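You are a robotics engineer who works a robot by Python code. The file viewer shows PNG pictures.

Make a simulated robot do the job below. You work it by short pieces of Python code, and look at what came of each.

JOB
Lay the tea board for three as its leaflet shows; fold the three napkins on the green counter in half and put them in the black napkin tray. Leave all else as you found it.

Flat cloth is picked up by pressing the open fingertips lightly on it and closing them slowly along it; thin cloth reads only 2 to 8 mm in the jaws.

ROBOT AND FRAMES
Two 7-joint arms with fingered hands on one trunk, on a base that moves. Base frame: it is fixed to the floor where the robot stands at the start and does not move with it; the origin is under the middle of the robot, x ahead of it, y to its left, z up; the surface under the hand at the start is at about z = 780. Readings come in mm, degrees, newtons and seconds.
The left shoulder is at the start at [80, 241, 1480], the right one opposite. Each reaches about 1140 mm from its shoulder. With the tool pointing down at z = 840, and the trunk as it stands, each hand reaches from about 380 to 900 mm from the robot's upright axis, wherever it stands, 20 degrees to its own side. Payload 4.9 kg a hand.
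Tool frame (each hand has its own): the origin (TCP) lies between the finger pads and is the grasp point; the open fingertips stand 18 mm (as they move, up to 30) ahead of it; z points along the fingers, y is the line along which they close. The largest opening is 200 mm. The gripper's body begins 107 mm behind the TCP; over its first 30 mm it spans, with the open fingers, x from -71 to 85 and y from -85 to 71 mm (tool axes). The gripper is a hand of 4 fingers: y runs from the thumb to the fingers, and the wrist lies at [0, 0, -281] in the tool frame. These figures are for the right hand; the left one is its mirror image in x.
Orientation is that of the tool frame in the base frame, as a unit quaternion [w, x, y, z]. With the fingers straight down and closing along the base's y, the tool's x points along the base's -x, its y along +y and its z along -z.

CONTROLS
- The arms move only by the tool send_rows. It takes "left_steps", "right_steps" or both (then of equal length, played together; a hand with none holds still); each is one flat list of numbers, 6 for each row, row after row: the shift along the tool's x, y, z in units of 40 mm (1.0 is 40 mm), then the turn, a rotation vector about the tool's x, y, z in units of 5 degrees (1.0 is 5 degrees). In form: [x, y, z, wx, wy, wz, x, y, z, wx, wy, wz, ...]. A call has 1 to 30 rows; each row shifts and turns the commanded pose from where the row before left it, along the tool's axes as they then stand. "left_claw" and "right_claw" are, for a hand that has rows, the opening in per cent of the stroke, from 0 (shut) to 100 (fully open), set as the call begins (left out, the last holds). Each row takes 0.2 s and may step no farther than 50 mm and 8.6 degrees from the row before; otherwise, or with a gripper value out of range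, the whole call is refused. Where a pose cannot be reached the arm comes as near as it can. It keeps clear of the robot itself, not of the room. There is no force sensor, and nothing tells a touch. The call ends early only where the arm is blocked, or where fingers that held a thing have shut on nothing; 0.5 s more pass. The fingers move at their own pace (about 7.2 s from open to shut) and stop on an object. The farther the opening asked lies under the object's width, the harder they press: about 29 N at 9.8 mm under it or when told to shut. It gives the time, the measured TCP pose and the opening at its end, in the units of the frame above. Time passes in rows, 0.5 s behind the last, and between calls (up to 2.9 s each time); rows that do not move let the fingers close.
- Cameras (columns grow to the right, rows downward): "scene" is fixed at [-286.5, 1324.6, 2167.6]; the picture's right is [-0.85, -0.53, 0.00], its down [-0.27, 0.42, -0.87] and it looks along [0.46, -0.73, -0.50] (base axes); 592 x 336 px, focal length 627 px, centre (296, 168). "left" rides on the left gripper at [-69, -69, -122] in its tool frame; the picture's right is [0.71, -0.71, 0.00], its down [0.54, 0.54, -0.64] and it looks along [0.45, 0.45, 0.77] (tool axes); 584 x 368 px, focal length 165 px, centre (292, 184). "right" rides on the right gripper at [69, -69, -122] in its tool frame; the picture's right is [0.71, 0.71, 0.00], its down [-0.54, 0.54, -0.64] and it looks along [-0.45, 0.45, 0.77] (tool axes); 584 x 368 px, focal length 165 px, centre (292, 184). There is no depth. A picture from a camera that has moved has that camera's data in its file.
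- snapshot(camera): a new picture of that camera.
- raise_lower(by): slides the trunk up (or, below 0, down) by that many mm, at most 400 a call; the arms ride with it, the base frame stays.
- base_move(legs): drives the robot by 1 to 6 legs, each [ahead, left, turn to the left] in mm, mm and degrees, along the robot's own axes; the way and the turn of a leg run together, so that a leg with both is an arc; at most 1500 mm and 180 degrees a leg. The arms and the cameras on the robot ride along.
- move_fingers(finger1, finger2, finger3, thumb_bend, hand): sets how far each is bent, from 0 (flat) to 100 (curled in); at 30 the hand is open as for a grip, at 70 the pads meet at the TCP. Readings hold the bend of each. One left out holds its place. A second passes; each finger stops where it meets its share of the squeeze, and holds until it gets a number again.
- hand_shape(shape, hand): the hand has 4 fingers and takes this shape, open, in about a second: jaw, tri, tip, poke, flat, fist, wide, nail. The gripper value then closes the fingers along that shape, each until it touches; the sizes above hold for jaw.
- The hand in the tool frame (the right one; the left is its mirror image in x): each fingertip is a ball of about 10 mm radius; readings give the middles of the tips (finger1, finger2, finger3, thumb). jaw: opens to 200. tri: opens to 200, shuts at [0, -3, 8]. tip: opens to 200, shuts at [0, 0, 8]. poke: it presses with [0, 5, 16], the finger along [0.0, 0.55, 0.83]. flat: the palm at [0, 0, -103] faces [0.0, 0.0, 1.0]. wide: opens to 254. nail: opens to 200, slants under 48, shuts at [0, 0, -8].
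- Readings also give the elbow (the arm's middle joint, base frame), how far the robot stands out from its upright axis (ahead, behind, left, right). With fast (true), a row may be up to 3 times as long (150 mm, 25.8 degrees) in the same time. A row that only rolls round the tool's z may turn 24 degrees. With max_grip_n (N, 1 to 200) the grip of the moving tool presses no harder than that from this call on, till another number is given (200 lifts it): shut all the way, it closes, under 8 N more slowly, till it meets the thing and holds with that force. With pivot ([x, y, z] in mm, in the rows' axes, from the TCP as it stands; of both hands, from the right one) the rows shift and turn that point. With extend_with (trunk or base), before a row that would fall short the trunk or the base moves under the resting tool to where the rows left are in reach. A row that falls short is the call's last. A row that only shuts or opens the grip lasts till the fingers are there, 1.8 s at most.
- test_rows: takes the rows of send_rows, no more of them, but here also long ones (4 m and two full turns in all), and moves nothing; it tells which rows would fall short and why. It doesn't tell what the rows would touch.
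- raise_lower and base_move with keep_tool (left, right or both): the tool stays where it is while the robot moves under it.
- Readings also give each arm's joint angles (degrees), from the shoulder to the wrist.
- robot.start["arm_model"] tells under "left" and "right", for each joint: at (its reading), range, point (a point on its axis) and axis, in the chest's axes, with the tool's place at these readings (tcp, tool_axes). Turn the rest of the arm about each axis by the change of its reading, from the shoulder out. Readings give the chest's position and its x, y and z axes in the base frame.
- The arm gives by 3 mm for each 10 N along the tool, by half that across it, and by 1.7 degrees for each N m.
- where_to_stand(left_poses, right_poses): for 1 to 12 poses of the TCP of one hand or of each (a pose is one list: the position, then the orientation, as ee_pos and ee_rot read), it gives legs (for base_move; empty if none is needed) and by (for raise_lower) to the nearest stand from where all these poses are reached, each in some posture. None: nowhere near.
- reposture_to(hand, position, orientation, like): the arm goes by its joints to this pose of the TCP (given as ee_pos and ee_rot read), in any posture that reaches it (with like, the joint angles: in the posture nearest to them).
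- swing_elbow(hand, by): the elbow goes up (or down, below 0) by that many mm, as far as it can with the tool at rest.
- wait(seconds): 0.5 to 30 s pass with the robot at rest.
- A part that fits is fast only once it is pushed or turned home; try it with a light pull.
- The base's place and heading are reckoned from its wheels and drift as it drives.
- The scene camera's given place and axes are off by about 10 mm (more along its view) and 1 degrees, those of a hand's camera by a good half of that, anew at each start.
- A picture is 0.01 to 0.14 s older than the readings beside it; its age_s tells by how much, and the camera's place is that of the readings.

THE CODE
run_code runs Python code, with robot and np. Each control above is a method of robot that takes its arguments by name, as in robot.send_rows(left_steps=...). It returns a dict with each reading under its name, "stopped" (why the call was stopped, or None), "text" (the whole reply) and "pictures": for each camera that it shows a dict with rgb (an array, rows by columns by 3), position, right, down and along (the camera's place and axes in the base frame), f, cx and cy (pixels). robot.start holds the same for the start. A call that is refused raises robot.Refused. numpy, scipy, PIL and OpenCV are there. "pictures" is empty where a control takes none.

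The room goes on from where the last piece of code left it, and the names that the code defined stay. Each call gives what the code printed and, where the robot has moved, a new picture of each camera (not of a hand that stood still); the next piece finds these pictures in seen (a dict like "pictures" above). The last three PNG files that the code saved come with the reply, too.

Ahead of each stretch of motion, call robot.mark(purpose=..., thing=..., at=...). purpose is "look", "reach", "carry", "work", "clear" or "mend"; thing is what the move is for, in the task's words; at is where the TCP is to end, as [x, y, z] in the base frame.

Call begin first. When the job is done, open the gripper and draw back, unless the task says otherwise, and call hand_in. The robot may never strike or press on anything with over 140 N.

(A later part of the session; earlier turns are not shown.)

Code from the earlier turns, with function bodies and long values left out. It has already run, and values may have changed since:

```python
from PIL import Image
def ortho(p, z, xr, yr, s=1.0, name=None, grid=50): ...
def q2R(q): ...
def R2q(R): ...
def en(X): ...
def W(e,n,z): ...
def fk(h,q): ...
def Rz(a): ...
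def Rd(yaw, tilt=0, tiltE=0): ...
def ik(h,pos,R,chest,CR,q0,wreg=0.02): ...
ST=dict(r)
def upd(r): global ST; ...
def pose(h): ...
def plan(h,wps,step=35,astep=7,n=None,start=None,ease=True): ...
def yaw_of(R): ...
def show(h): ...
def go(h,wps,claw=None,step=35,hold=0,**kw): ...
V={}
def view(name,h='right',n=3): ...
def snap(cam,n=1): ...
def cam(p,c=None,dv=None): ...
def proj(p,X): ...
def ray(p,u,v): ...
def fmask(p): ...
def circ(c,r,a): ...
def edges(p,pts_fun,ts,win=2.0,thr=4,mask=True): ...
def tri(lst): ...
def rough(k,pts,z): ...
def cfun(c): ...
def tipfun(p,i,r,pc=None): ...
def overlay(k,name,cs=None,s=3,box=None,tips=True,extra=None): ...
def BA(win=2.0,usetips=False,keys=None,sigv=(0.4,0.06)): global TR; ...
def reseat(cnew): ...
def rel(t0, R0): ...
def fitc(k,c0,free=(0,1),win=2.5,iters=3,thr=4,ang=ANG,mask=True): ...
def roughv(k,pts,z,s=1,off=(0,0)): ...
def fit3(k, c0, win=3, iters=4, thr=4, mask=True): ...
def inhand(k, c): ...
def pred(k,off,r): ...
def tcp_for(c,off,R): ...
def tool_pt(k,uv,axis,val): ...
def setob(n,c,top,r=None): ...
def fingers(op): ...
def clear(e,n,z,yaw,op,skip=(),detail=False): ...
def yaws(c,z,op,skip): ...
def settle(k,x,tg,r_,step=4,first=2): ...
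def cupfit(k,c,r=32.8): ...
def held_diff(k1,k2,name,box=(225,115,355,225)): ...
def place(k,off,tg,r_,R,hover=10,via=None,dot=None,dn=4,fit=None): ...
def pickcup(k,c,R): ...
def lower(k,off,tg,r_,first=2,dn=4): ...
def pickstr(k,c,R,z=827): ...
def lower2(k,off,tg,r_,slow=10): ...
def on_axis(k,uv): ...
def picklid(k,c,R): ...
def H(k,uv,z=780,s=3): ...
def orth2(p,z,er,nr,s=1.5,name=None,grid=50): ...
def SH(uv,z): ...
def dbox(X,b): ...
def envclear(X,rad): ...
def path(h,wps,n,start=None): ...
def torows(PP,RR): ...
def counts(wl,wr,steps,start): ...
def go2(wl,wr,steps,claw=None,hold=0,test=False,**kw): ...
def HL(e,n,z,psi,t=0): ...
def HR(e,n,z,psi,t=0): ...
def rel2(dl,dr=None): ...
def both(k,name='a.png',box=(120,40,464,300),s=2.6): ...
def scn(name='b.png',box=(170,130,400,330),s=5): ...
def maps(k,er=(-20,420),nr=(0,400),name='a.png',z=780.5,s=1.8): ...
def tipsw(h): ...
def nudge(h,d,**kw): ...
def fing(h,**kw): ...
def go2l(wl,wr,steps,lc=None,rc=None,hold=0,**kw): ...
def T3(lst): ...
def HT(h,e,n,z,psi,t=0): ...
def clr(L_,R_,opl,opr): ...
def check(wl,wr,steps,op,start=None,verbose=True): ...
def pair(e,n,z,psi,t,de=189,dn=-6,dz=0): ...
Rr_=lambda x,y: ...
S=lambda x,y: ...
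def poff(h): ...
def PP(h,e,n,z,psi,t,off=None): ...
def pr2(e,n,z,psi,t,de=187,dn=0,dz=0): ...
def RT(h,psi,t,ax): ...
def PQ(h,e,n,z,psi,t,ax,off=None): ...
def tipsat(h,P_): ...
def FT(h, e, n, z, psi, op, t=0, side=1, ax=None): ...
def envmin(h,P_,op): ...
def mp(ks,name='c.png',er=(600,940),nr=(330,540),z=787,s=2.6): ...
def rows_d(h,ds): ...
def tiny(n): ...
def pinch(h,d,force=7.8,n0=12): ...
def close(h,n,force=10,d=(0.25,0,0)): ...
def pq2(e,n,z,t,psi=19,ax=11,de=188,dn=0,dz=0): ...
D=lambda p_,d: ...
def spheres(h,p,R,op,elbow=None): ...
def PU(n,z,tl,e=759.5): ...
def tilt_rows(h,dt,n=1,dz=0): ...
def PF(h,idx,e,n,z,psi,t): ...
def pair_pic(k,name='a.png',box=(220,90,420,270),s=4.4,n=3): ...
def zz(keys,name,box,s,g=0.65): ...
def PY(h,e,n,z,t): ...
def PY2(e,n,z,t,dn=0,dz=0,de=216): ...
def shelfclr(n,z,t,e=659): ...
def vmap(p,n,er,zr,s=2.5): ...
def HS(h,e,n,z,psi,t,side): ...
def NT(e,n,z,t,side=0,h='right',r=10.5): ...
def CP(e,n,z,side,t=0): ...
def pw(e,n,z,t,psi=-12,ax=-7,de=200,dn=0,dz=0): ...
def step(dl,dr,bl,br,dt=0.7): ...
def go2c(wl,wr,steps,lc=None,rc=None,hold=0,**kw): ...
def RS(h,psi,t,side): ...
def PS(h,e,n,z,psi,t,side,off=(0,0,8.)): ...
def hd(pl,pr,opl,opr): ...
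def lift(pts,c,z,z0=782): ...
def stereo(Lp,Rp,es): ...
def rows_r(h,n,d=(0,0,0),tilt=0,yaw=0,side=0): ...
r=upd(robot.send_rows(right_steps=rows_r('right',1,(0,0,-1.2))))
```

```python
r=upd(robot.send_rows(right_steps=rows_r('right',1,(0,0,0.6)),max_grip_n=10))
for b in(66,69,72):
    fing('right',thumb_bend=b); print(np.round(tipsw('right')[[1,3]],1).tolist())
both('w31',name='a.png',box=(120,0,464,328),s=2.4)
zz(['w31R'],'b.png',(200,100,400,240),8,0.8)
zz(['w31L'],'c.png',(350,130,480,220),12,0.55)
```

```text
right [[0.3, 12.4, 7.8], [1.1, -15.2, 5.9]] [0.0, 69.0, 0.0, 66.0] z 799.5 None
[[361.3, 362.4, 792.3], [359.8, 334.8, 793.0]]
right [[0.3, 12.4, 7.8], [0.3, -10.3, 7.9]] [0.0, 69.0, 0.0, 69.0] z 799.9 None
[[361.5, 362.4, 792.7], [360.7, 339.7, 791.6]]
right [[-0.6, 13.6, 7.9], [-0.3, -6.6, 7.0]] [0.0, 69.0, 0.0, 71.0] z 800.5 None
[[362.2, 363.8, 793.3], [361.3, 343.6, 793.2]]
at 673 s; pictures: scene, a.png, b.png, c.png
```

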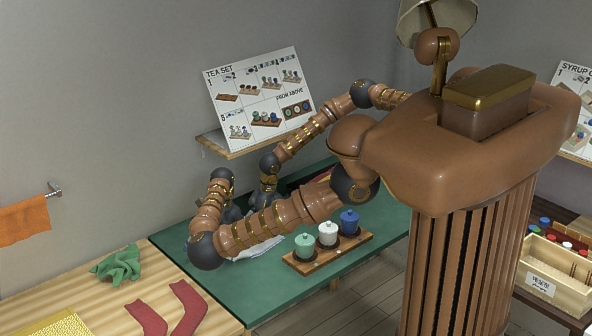

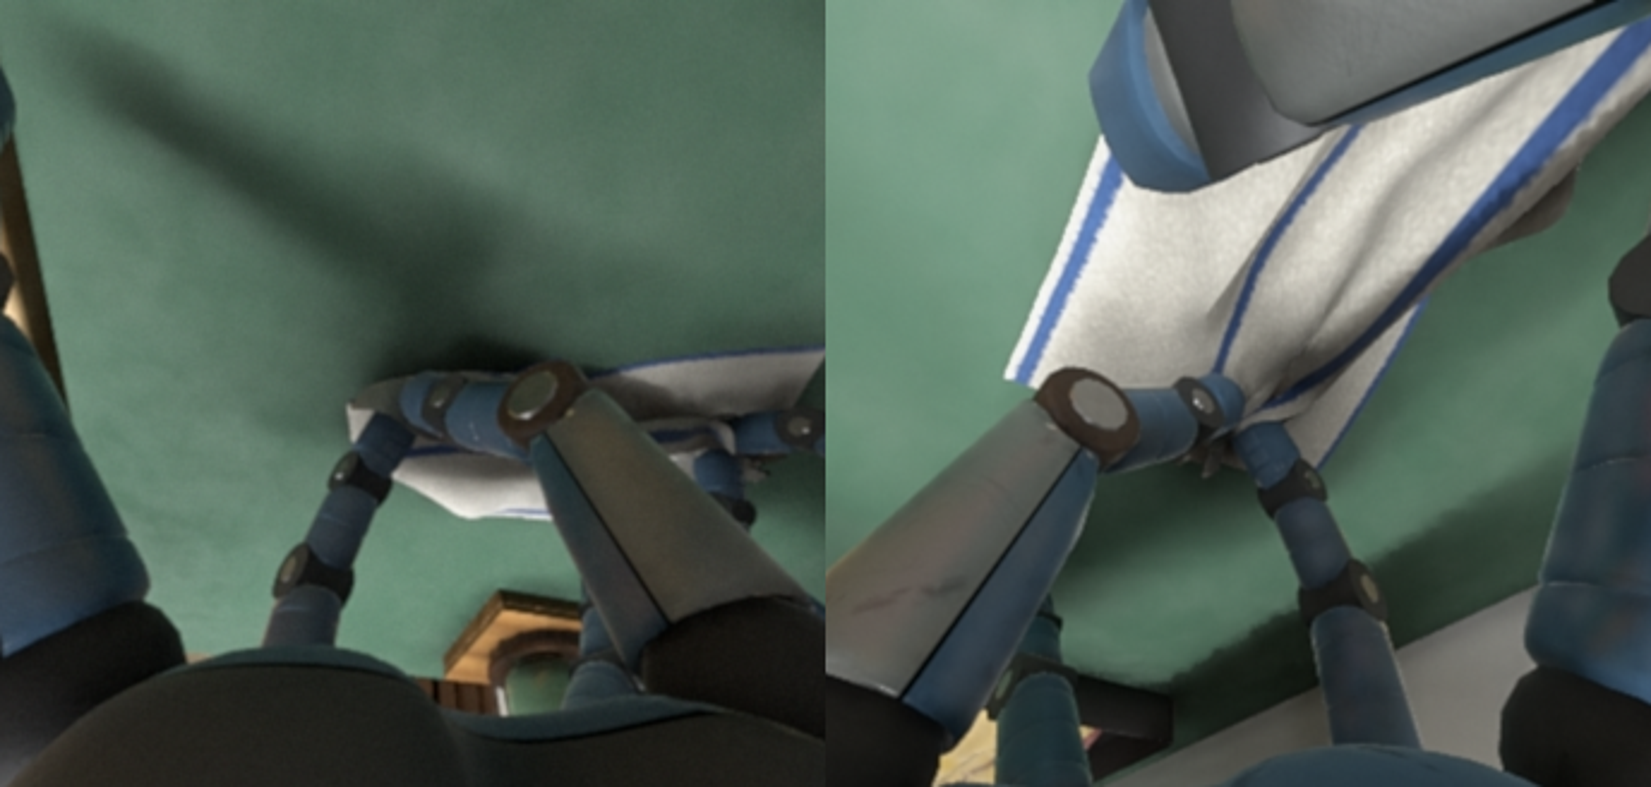

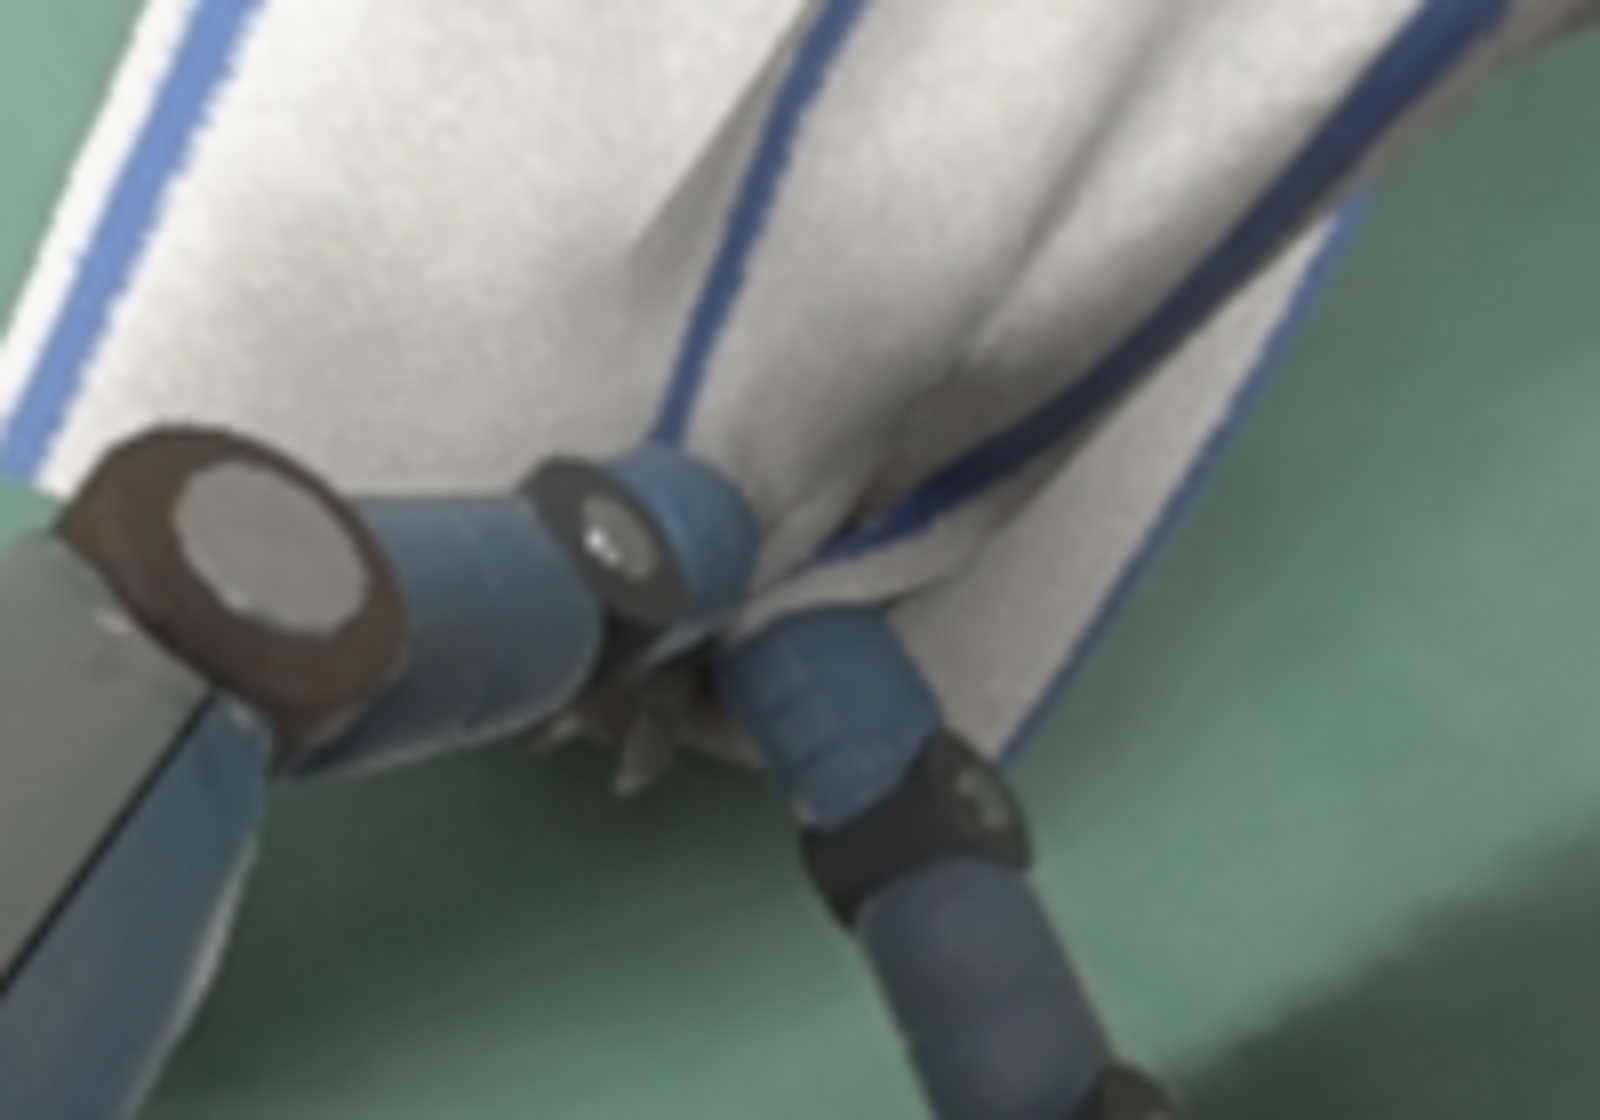

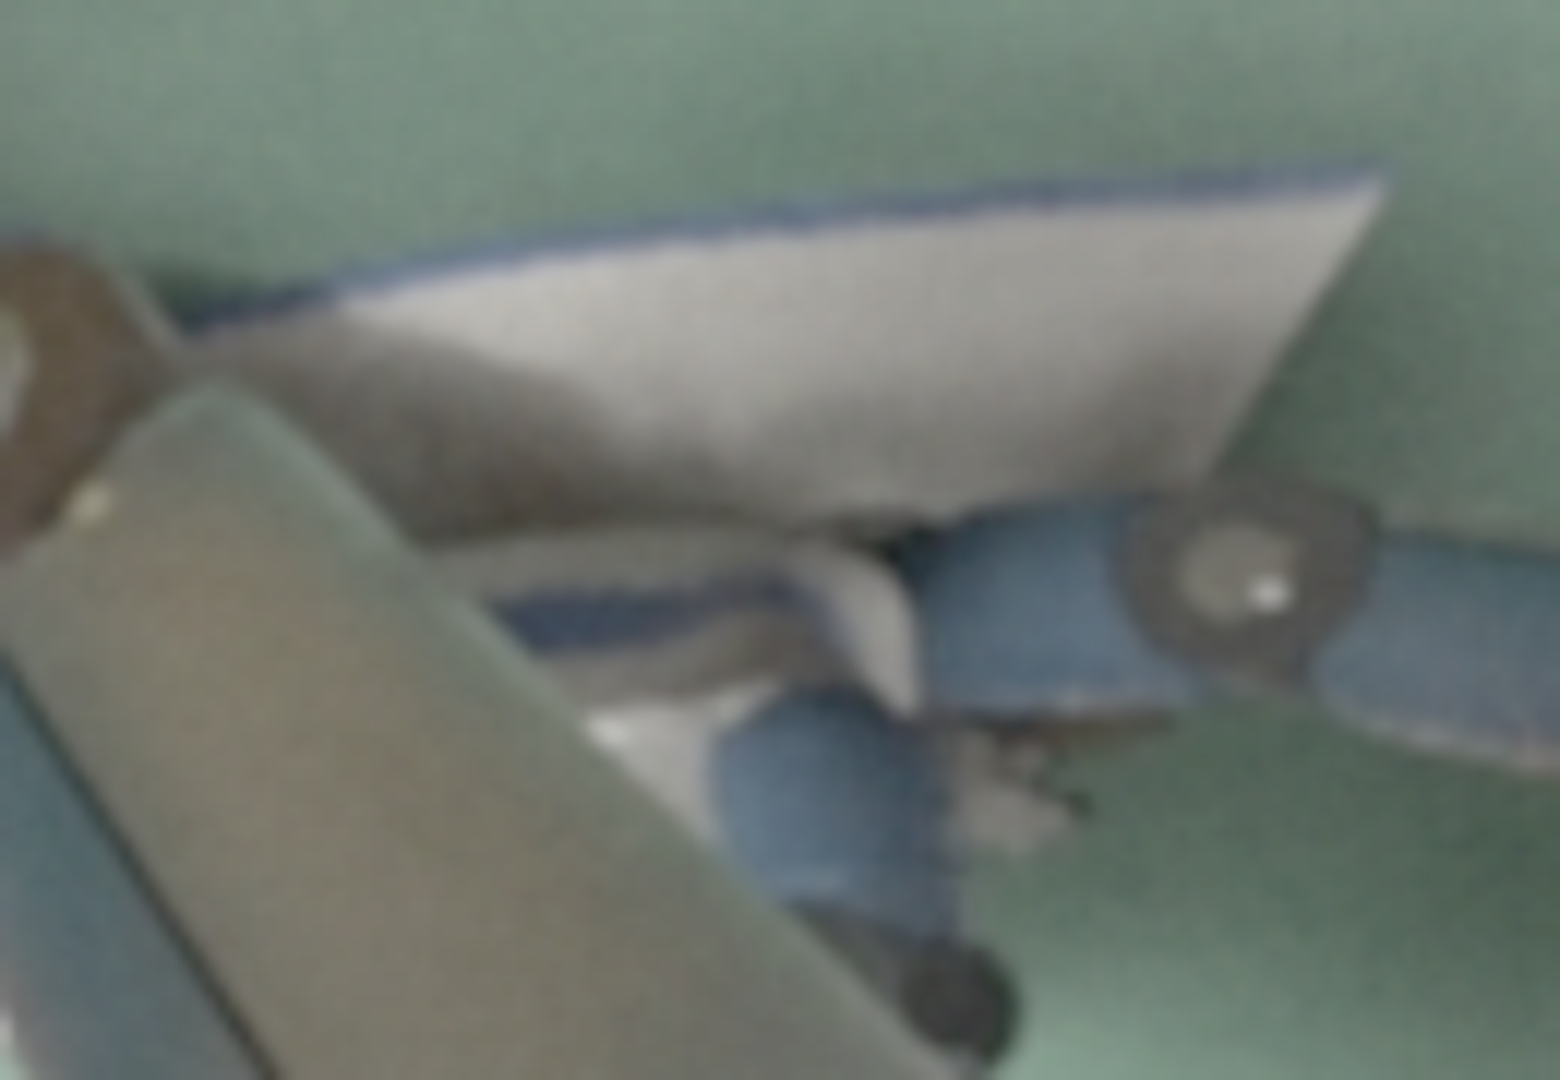

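```python
fing('right',finger2=72); print(np.round(tipsw('right')[[1,3]],1).tolist())
robot.mark(purpose='carry',thing='white napkin',at=[float(x) for x in W(362,348,830)])
r=upd(robot.send_rows(right_steps=rows_r('right',6,(0,0,30)),left_steps=rows_r('left',6,(0,0,14))))
print(ST['right_fingertips'][1::2],ST['left_fingertips'][1::2],r['stopped'])
both('w32',name='a.png',box=(120,0,464,328),s=2.4)
zz(['w32R'],'b.png',(200,100,400,240),8,0.8)
zz(['w32L'],'c.png',(350,130,480,220),12,0.55)
```

```text
right [[-0.2, 11.8, 7.1], [0.4, -7.5, 7.6]] [0.0, 69.0, 0.0, 71.0] z 800.6 None
[[361.8, 362.0, 794.1], [360.6, 342.8, 792.7]]
[[-0.2, 11.8, 7.1], [0.4, -7.5, 7.6]] [[1.0, 13.0, 9.2], [-0.3, -6.9, 6.2]] None
at 676 s; pictures: scene, right, left, a.png, b.png, c.png
```

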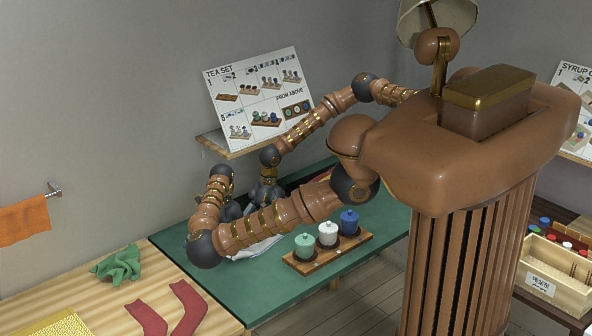

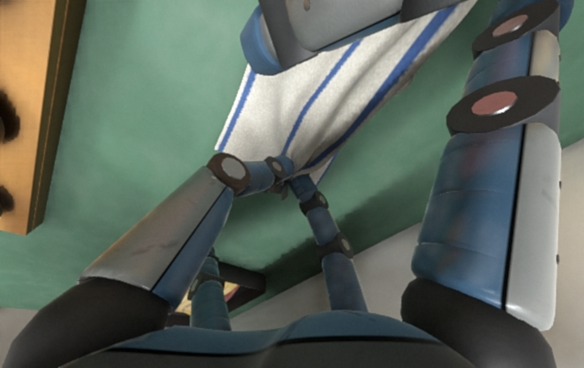

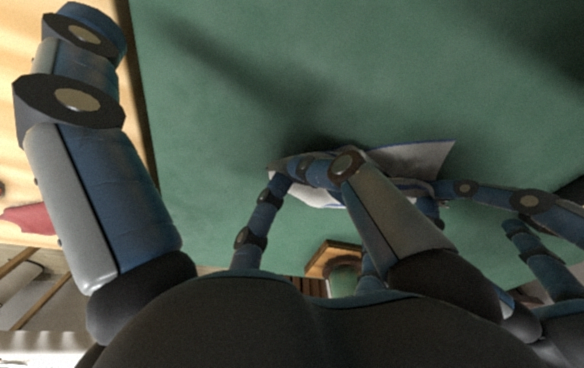

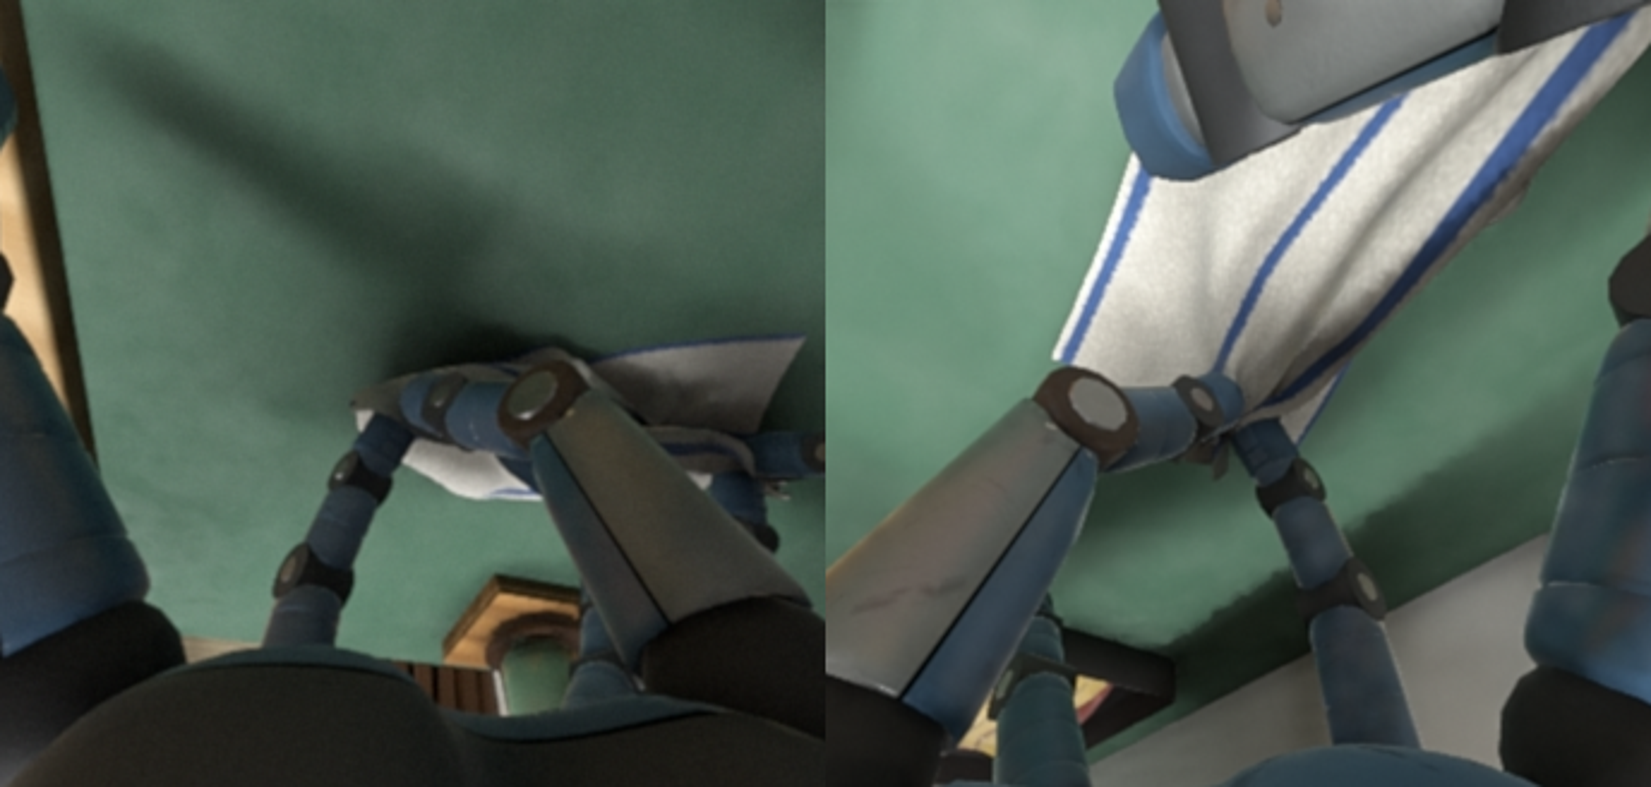

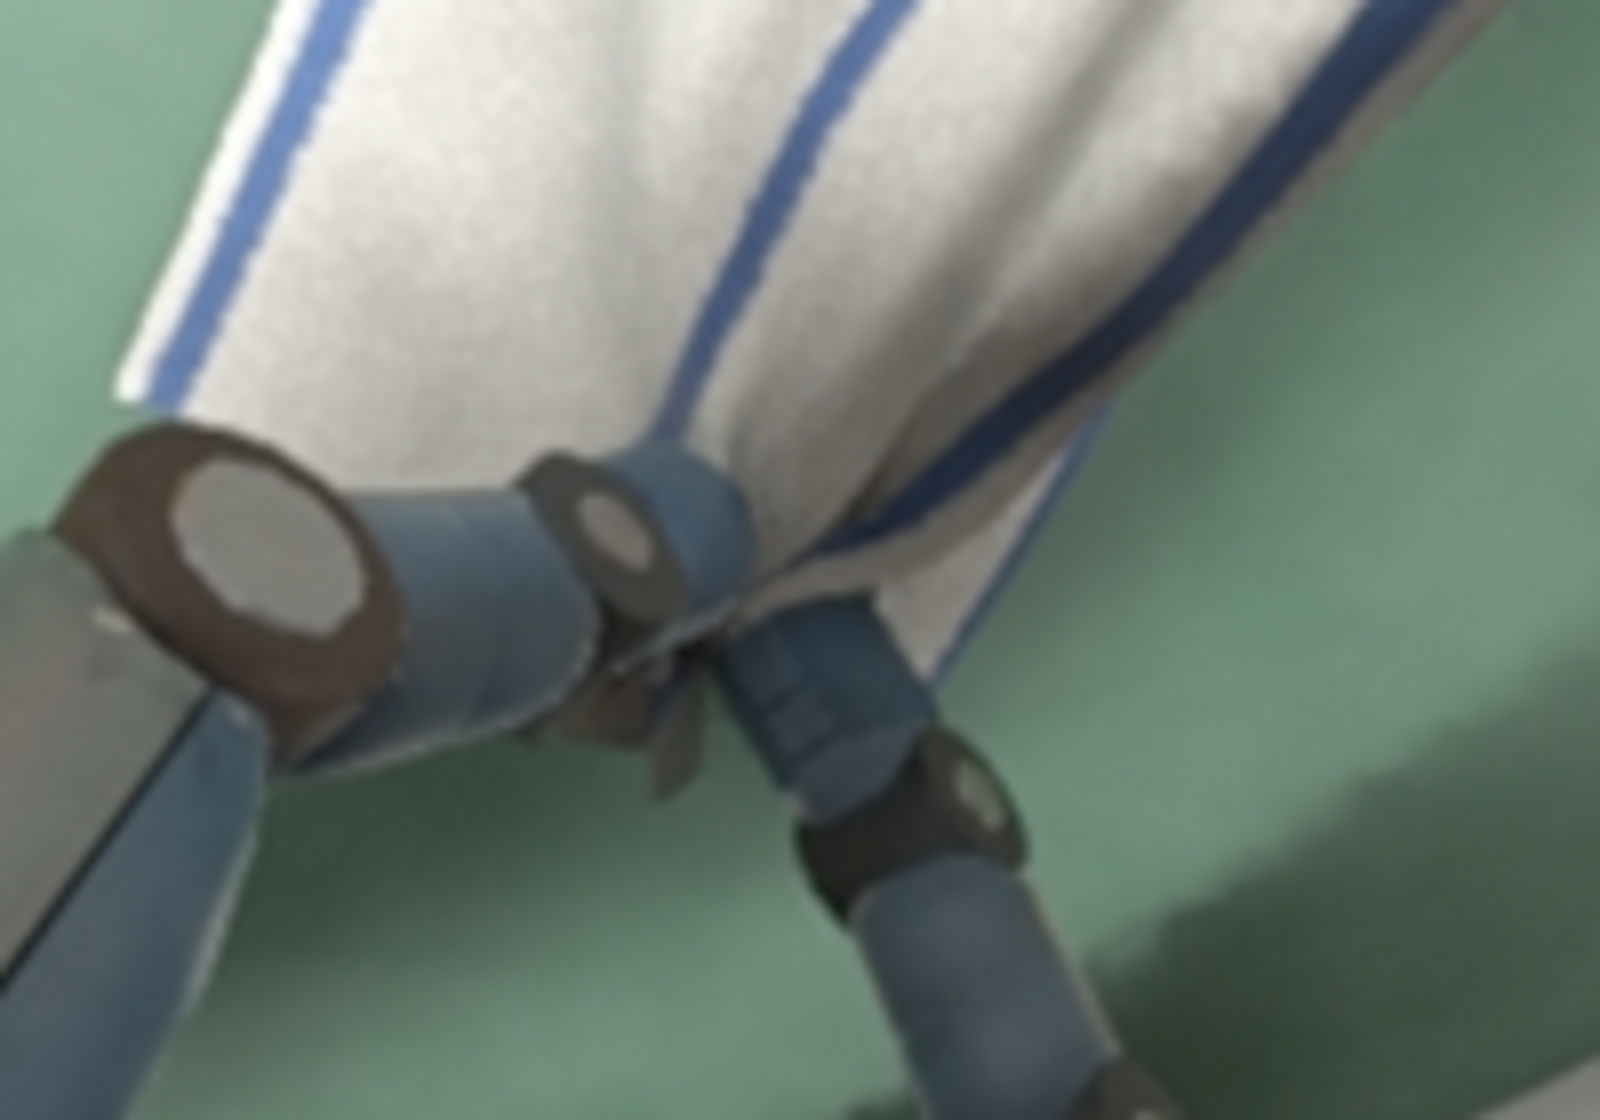

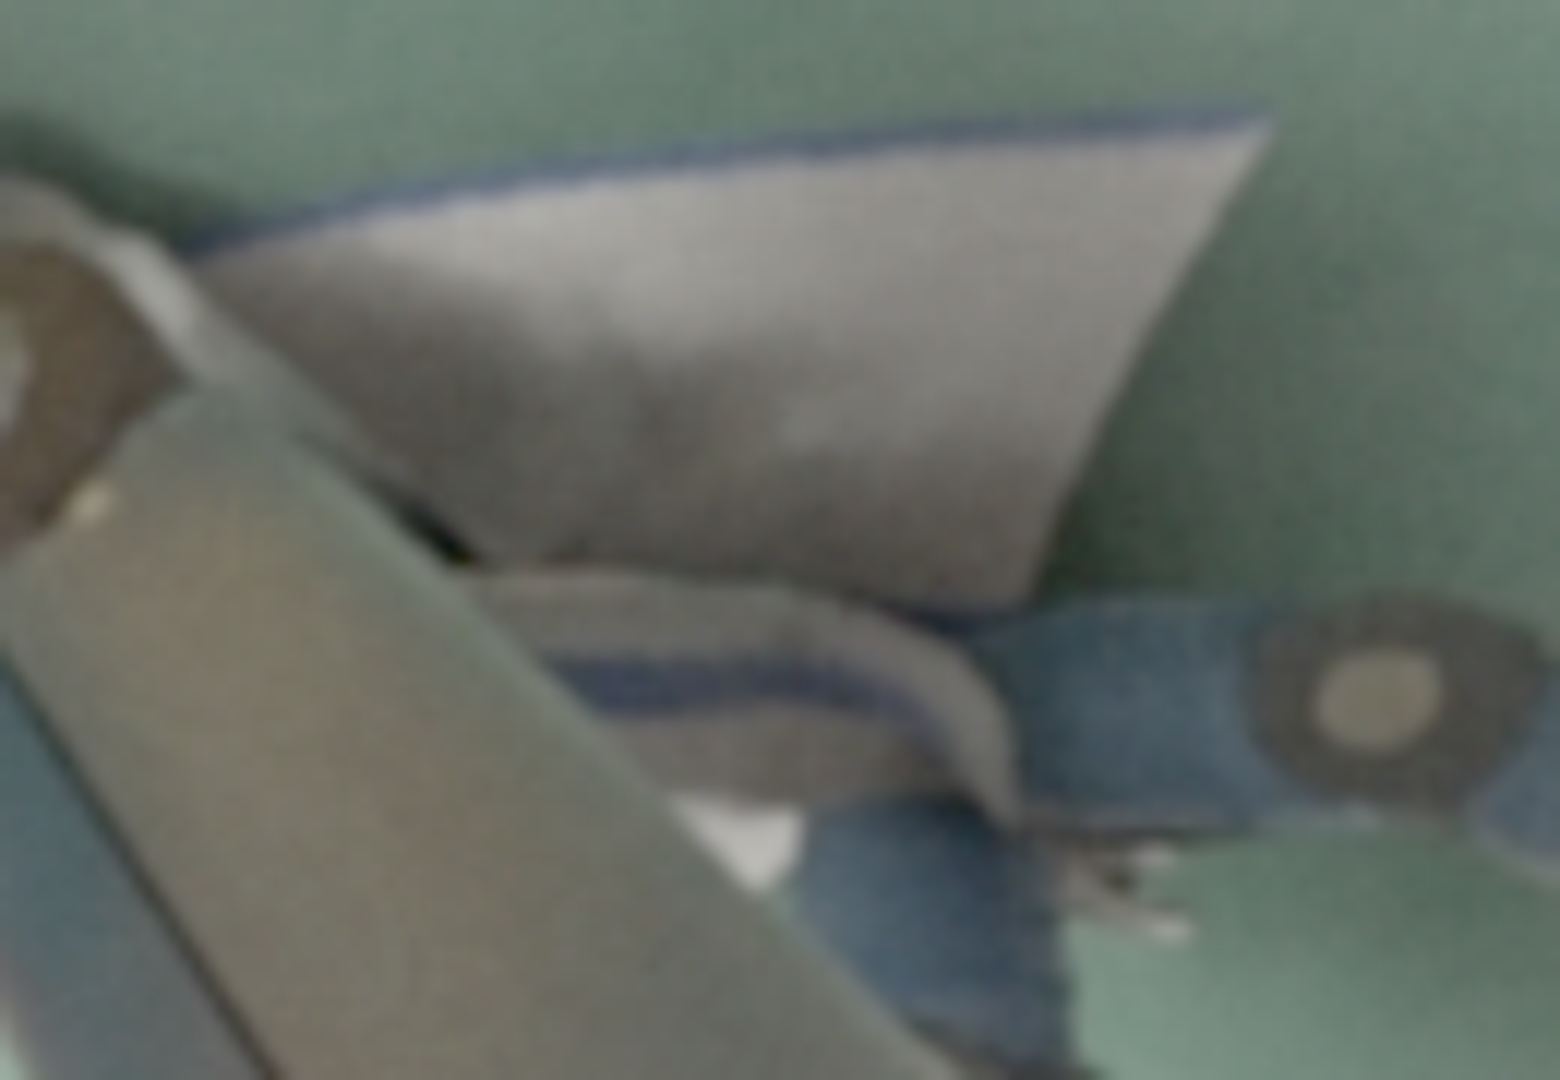

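```python
pl=tipsw('left')[[1,3]].mean(0); pr=tipsw('right')[[1,3]].mean(0); print(pl,pr,np.linalg.norm(pl-pr))
oL=np.array(ST['left_fingertips'])[[1,3]].mean(0); oR=np.array(ST['right_fingertips'])[[1,3]].mean(0); print(oL,oR)
def pw2(e,n,z,t,psl,psr,ax,de=184,dn=0,dz=0):
    return PQ('left',e,n,z,psl,t,ax,oL),PQ('right',e+de,n+dn,z+dz,psr,t,ax,oR)
out=[]
for psl in(-30,-26,-22,-18,-14,-10):
    row=[]
    for psr in(-22,-18,-14,-10,-6,-2):
        a,b=pw2(664,455,826,26,psl,psr,-7)
        row.append(hd(a,b,0,0)[0])
    print(psl,[float(x) for x in row])
for psl,psr,ax in[(-22,-6,-7),(-18,-10,-7),(-14,-14,-7),(-18,-18,-10),(-18,-10,-12)]:
    a,b=pw2(664,455,826,26,psl,psr,ax)
    print(psl,psr,ax,hd(a,b,0,0)[0])
    for h,w in(('left',a),('right',b)):
        d=envclear(*spheres(h,w[0],w[1],0)); print('  ',h,{k:round(float(v)) for k,v in d.items() if v<30},np.round(tipsat(h,w)).tolist())
```

```text
[178.4 340.1 832.5] [361.8 351.8 823.6] 183.9982700214307
[0.3 3.  7.7] [0.1 2.2 7.3]
-30 [-5.8, -2.1, 2.3, 3.8, 6.4, 10.1]
-26 [-6.3, -1.8, 3.2, 5.9, 8.4, 4.0]
-22 [-5.4, -0.2, 5.2, 8.0, 3.7, -2.0]
-18 [-3.2, 2.6, 8.3, 3.1, -2.6, -8.5]
-14 [-0.0, 6.2, 2.7, -3.1, -8.9, -14.9]
-10 [3.9, 2.1, -3.8, -9.7, -15.5, -21.1]
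-22 -6 -7 3.7
   left {'trL': 28} [[535.0, 499.0, 859.0], [661.0, 447.0, 820.0], [794.0, 401.0, 827.0], [667.0, 463.0, 832.0]]
   right {} [[703.0, 459.0, 841.0], [849.0, 463.0, 830.0], [992.0, 429.0, 845.0], [847.0, 447.0, 822.0]]
-18 -10 -7 3.1
   left {'trL': 30} [[531.0, 491.0, 854.0], [662.0, 447.0, 820.0], [797.0, 409.0, 831.0], [666.0, 463.0, 832.0]]
   right {} [[704.0, 468.0, 845.0], [850.0, 463.0, 830.0], [991.0, 420.0, 840.0], [846.0, 447.0, 822.0]]
-14 -14 -7 2.7
   left {} [[529.0, 482.0, 850.0], [662.0, 447.0, 820.0], [799.0, 417.0, 836.0], [666.0, 463.0, 832.0]]
   right {} [[706.0, 477.0, 850.0], [850.0, 463.0, 830.0], [988.0, 411.0, 836.0], [846.0, 447.0, 822.0]]
-18 -18 -10 0.8
   left {'trL': 29} [[531.0, 492.0, 851.0], [662.0, 447.0, 820.0], [796.0, 408.0, 835.0], [666.0, 463.0, 832.0]]
   right {} [[708.0, 486.0, 851.0], [851.0, 463.0, 830.0], [985.0, 402.0, 835.0], [845.0, 447.0, 822.0]]
-18 -10 -12 2.0
   left {'trL': 29} [[531.0, 492.0, 849.0], [662.0, 447.0, 820.0], [796.0, 408.0, 837.0], [666.0, 463.0, 832.0]]
   right {} [[704.0, 469.0, 840.0], [850.0, 463.0, 830.0], [990.0, 419.0, 846.0], [846.0, 447.0, 822.0]]
at 676 s; pictures: none, as the robot has not moved
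```

```python
P=[pw2(181,332,868,5,-24,-6,-10,183,7,-4),pw2(205,312,916,12,-20,-11,-8,183,1,0)]
wl=[p[0] for p in P]; wr=[p[1] for p in P]
T=check(wl,wr,[8,10],0)
t=go2(wl,wr,[8,10],test=True); print(t[:60])
if t.startswith('every'):
    robot.mark(purpose='carry',thing='white napkin',at=[float(x) for x in wl[-1][0]])
    r=go2(wl,wr,[8,10])
    print(ST['right_fingertips'][1::2],ST['left_fingertips'][1::2],r['stopped'])
    both('w33',name='a.png',box=(120,0,464,328),s=2.4)
    p=snap('scene',3); V['s33']=p
    Image.fromarray(p['rgb'][140:290,160:380]).resize((1540,1050),Image.BICUBIC).save('c.png')
```

```text
rows [6, 7] {} hands [7, 7, 6, 6, 5, 5, 5, 5, 5, 5, 6, 6, 6, 6] {'left': [56.0, 63.0, -91.0, 116.0, 55.0, -93.0, -144.0], 'right': [13.0, 102.0, -121.0, 104.0, 81.0, -59.0, 105.0]}
every row is in reach
left fingertips at the last pose, as n
left t 679.7 enz [207.5 313.2 923.5] yaw 70.6 zaxis [0.025, 0.21, -0.977] open 125.2 q [57.0, 62.7, -91.6, 116.4, 55.0, -92.5, -143.6] stopped None
right t 679.7 enz [387.7 309.8 922.6] yaw -100.9 zaxis [0.028, 0.2, -0.979] open 131.0 q [12.2, 101.7, -120.9, 103.7, 81.4, -59.2, 105.3] stopped None
[[-0.2, 11.8, 7.1], [0.4, -7.5, 7.6]] [[1.0, 13.0, 9.2], [-0.3, -6.9, 6.2]] None
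at 680 s; pictures: scene, right, left, a.png, c.png
```

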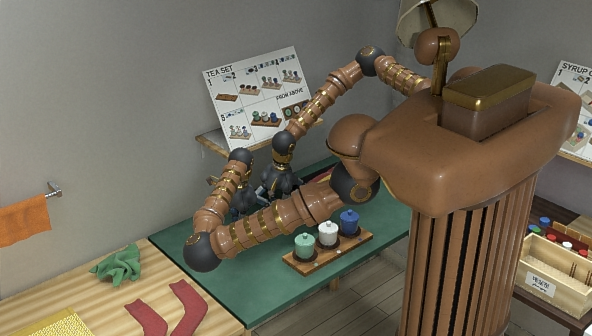

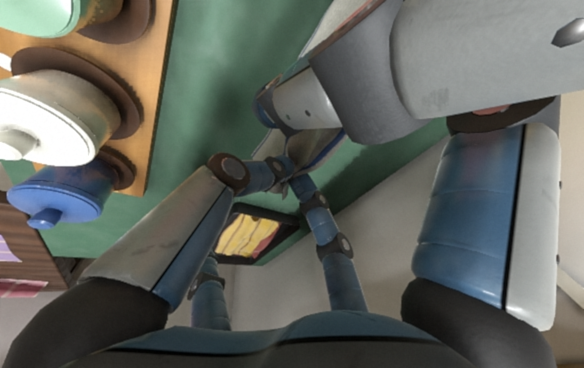

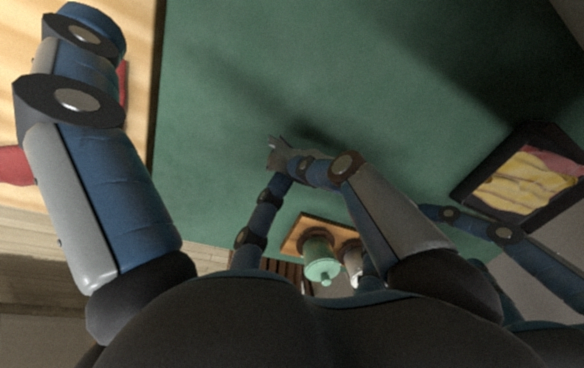

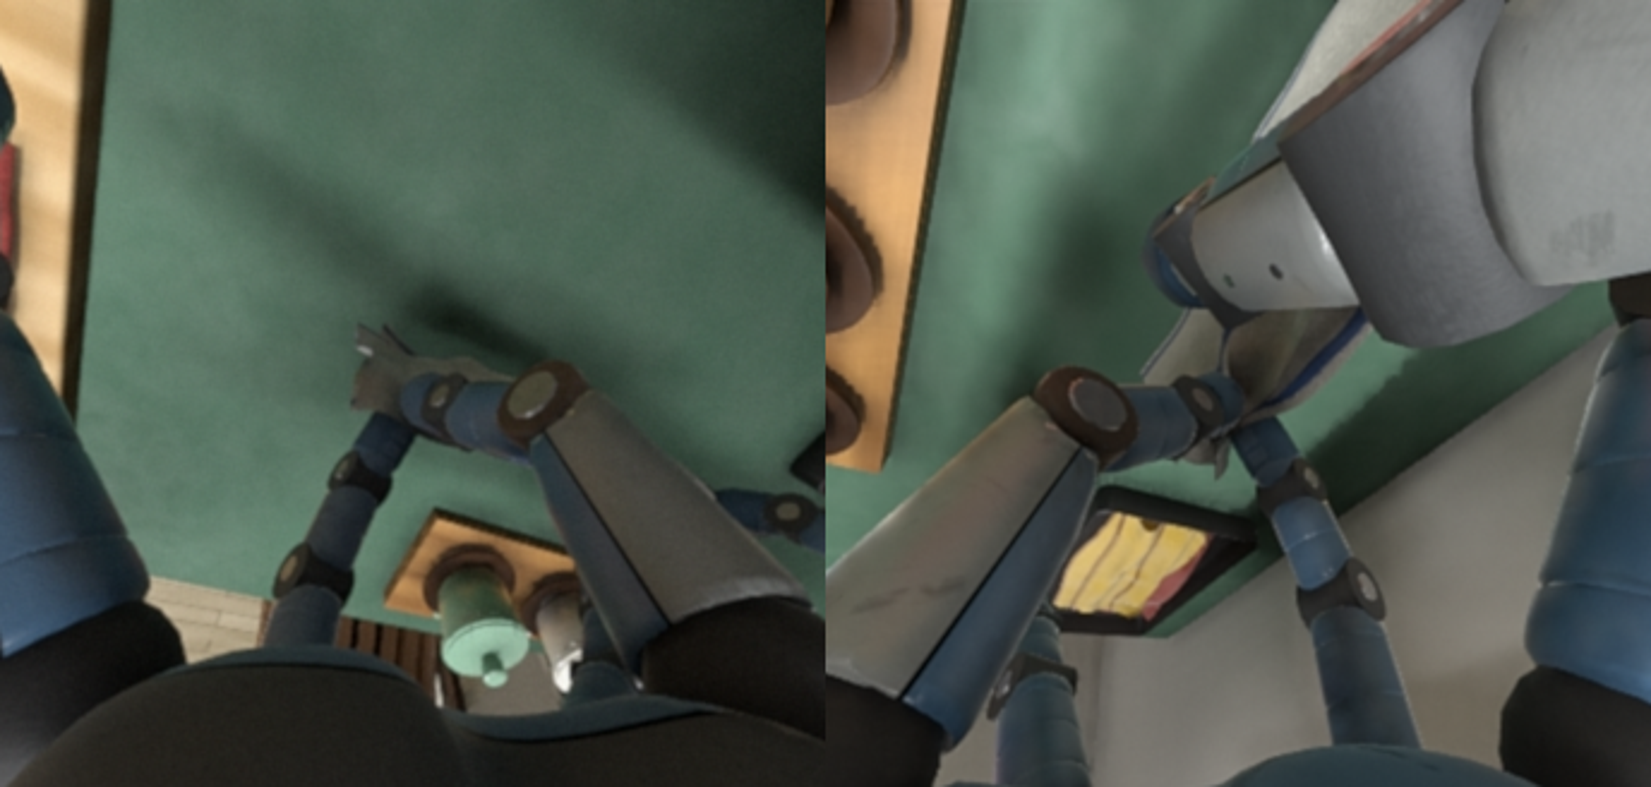

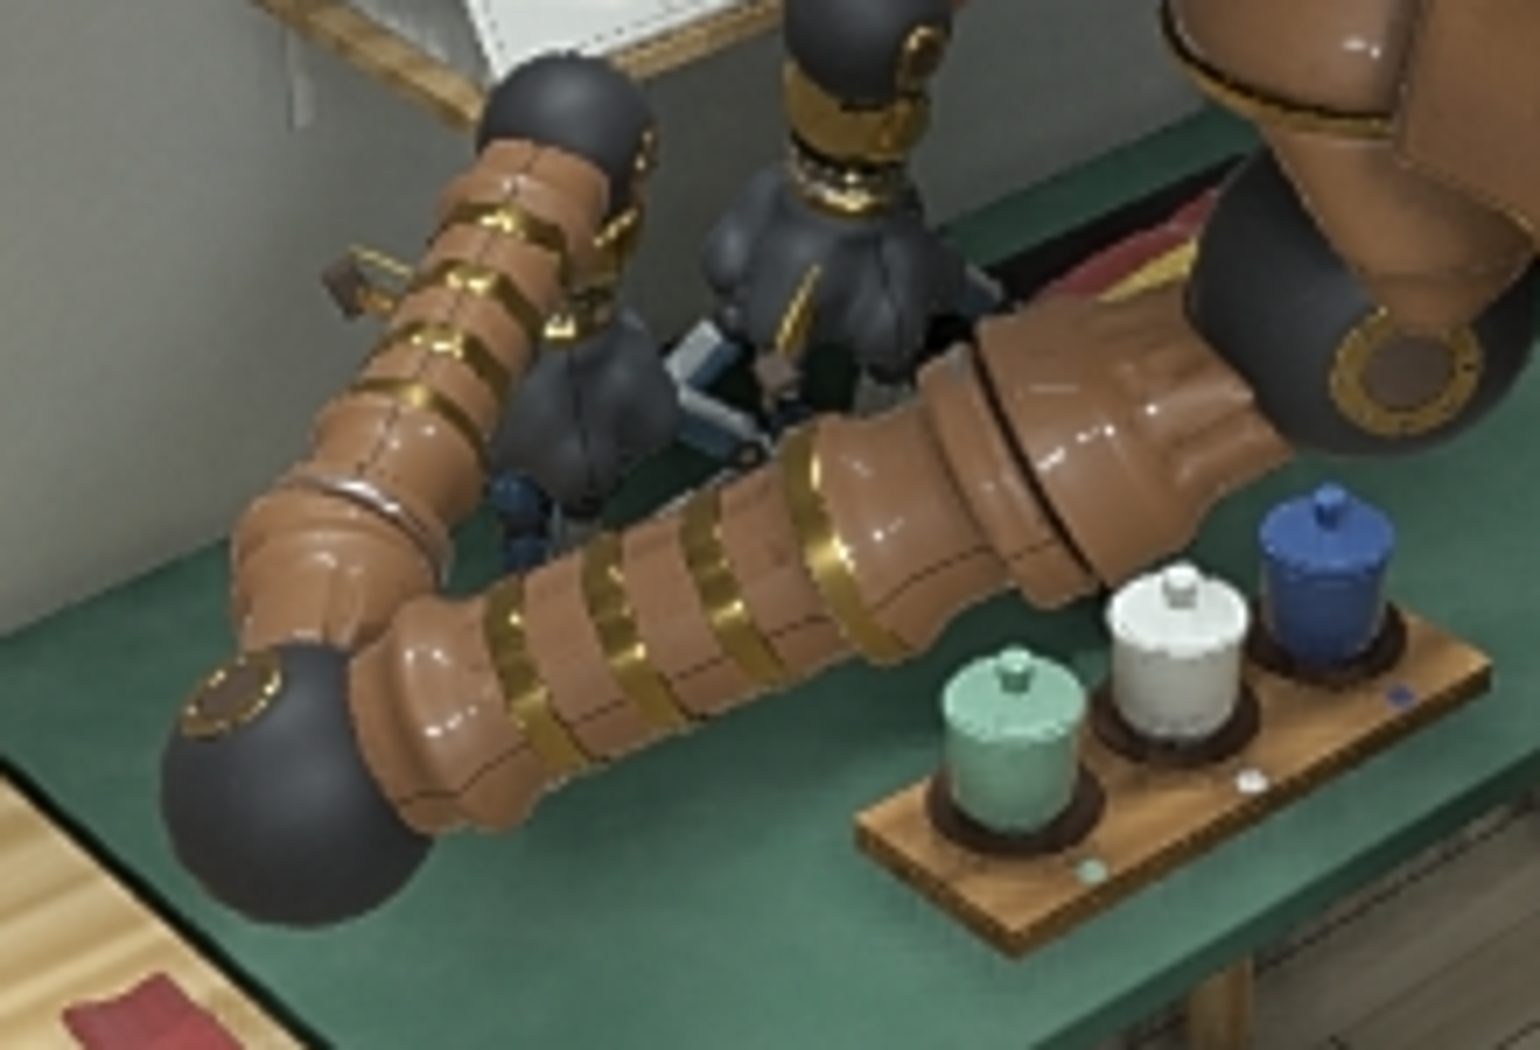

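```python
view('w33R',n=6); view('w33L','left',n=6)
zz(['w33R'],'a.png',(220,0,420,210),6,0.6)
zz(['w33L'],'b.png',(240,110,380,220),10,0.5)
print(en(cam(V['w33L'])['position']),en(cam(V['w33R'])['position']))
Image.fromarray(np.concatenate([vmap(cam(V['w33L']),312,(150,450),(770,950),2.8),vmap(cam(V['w33R']),310,(150,450),(770,950),2.8)],1)).save('c.png')
```

```text
[ 166.4  368.6 1057.6] [ 310.6  240.4 1020.9]
at 680 s; pictures: a.png, b.png, c.png
```

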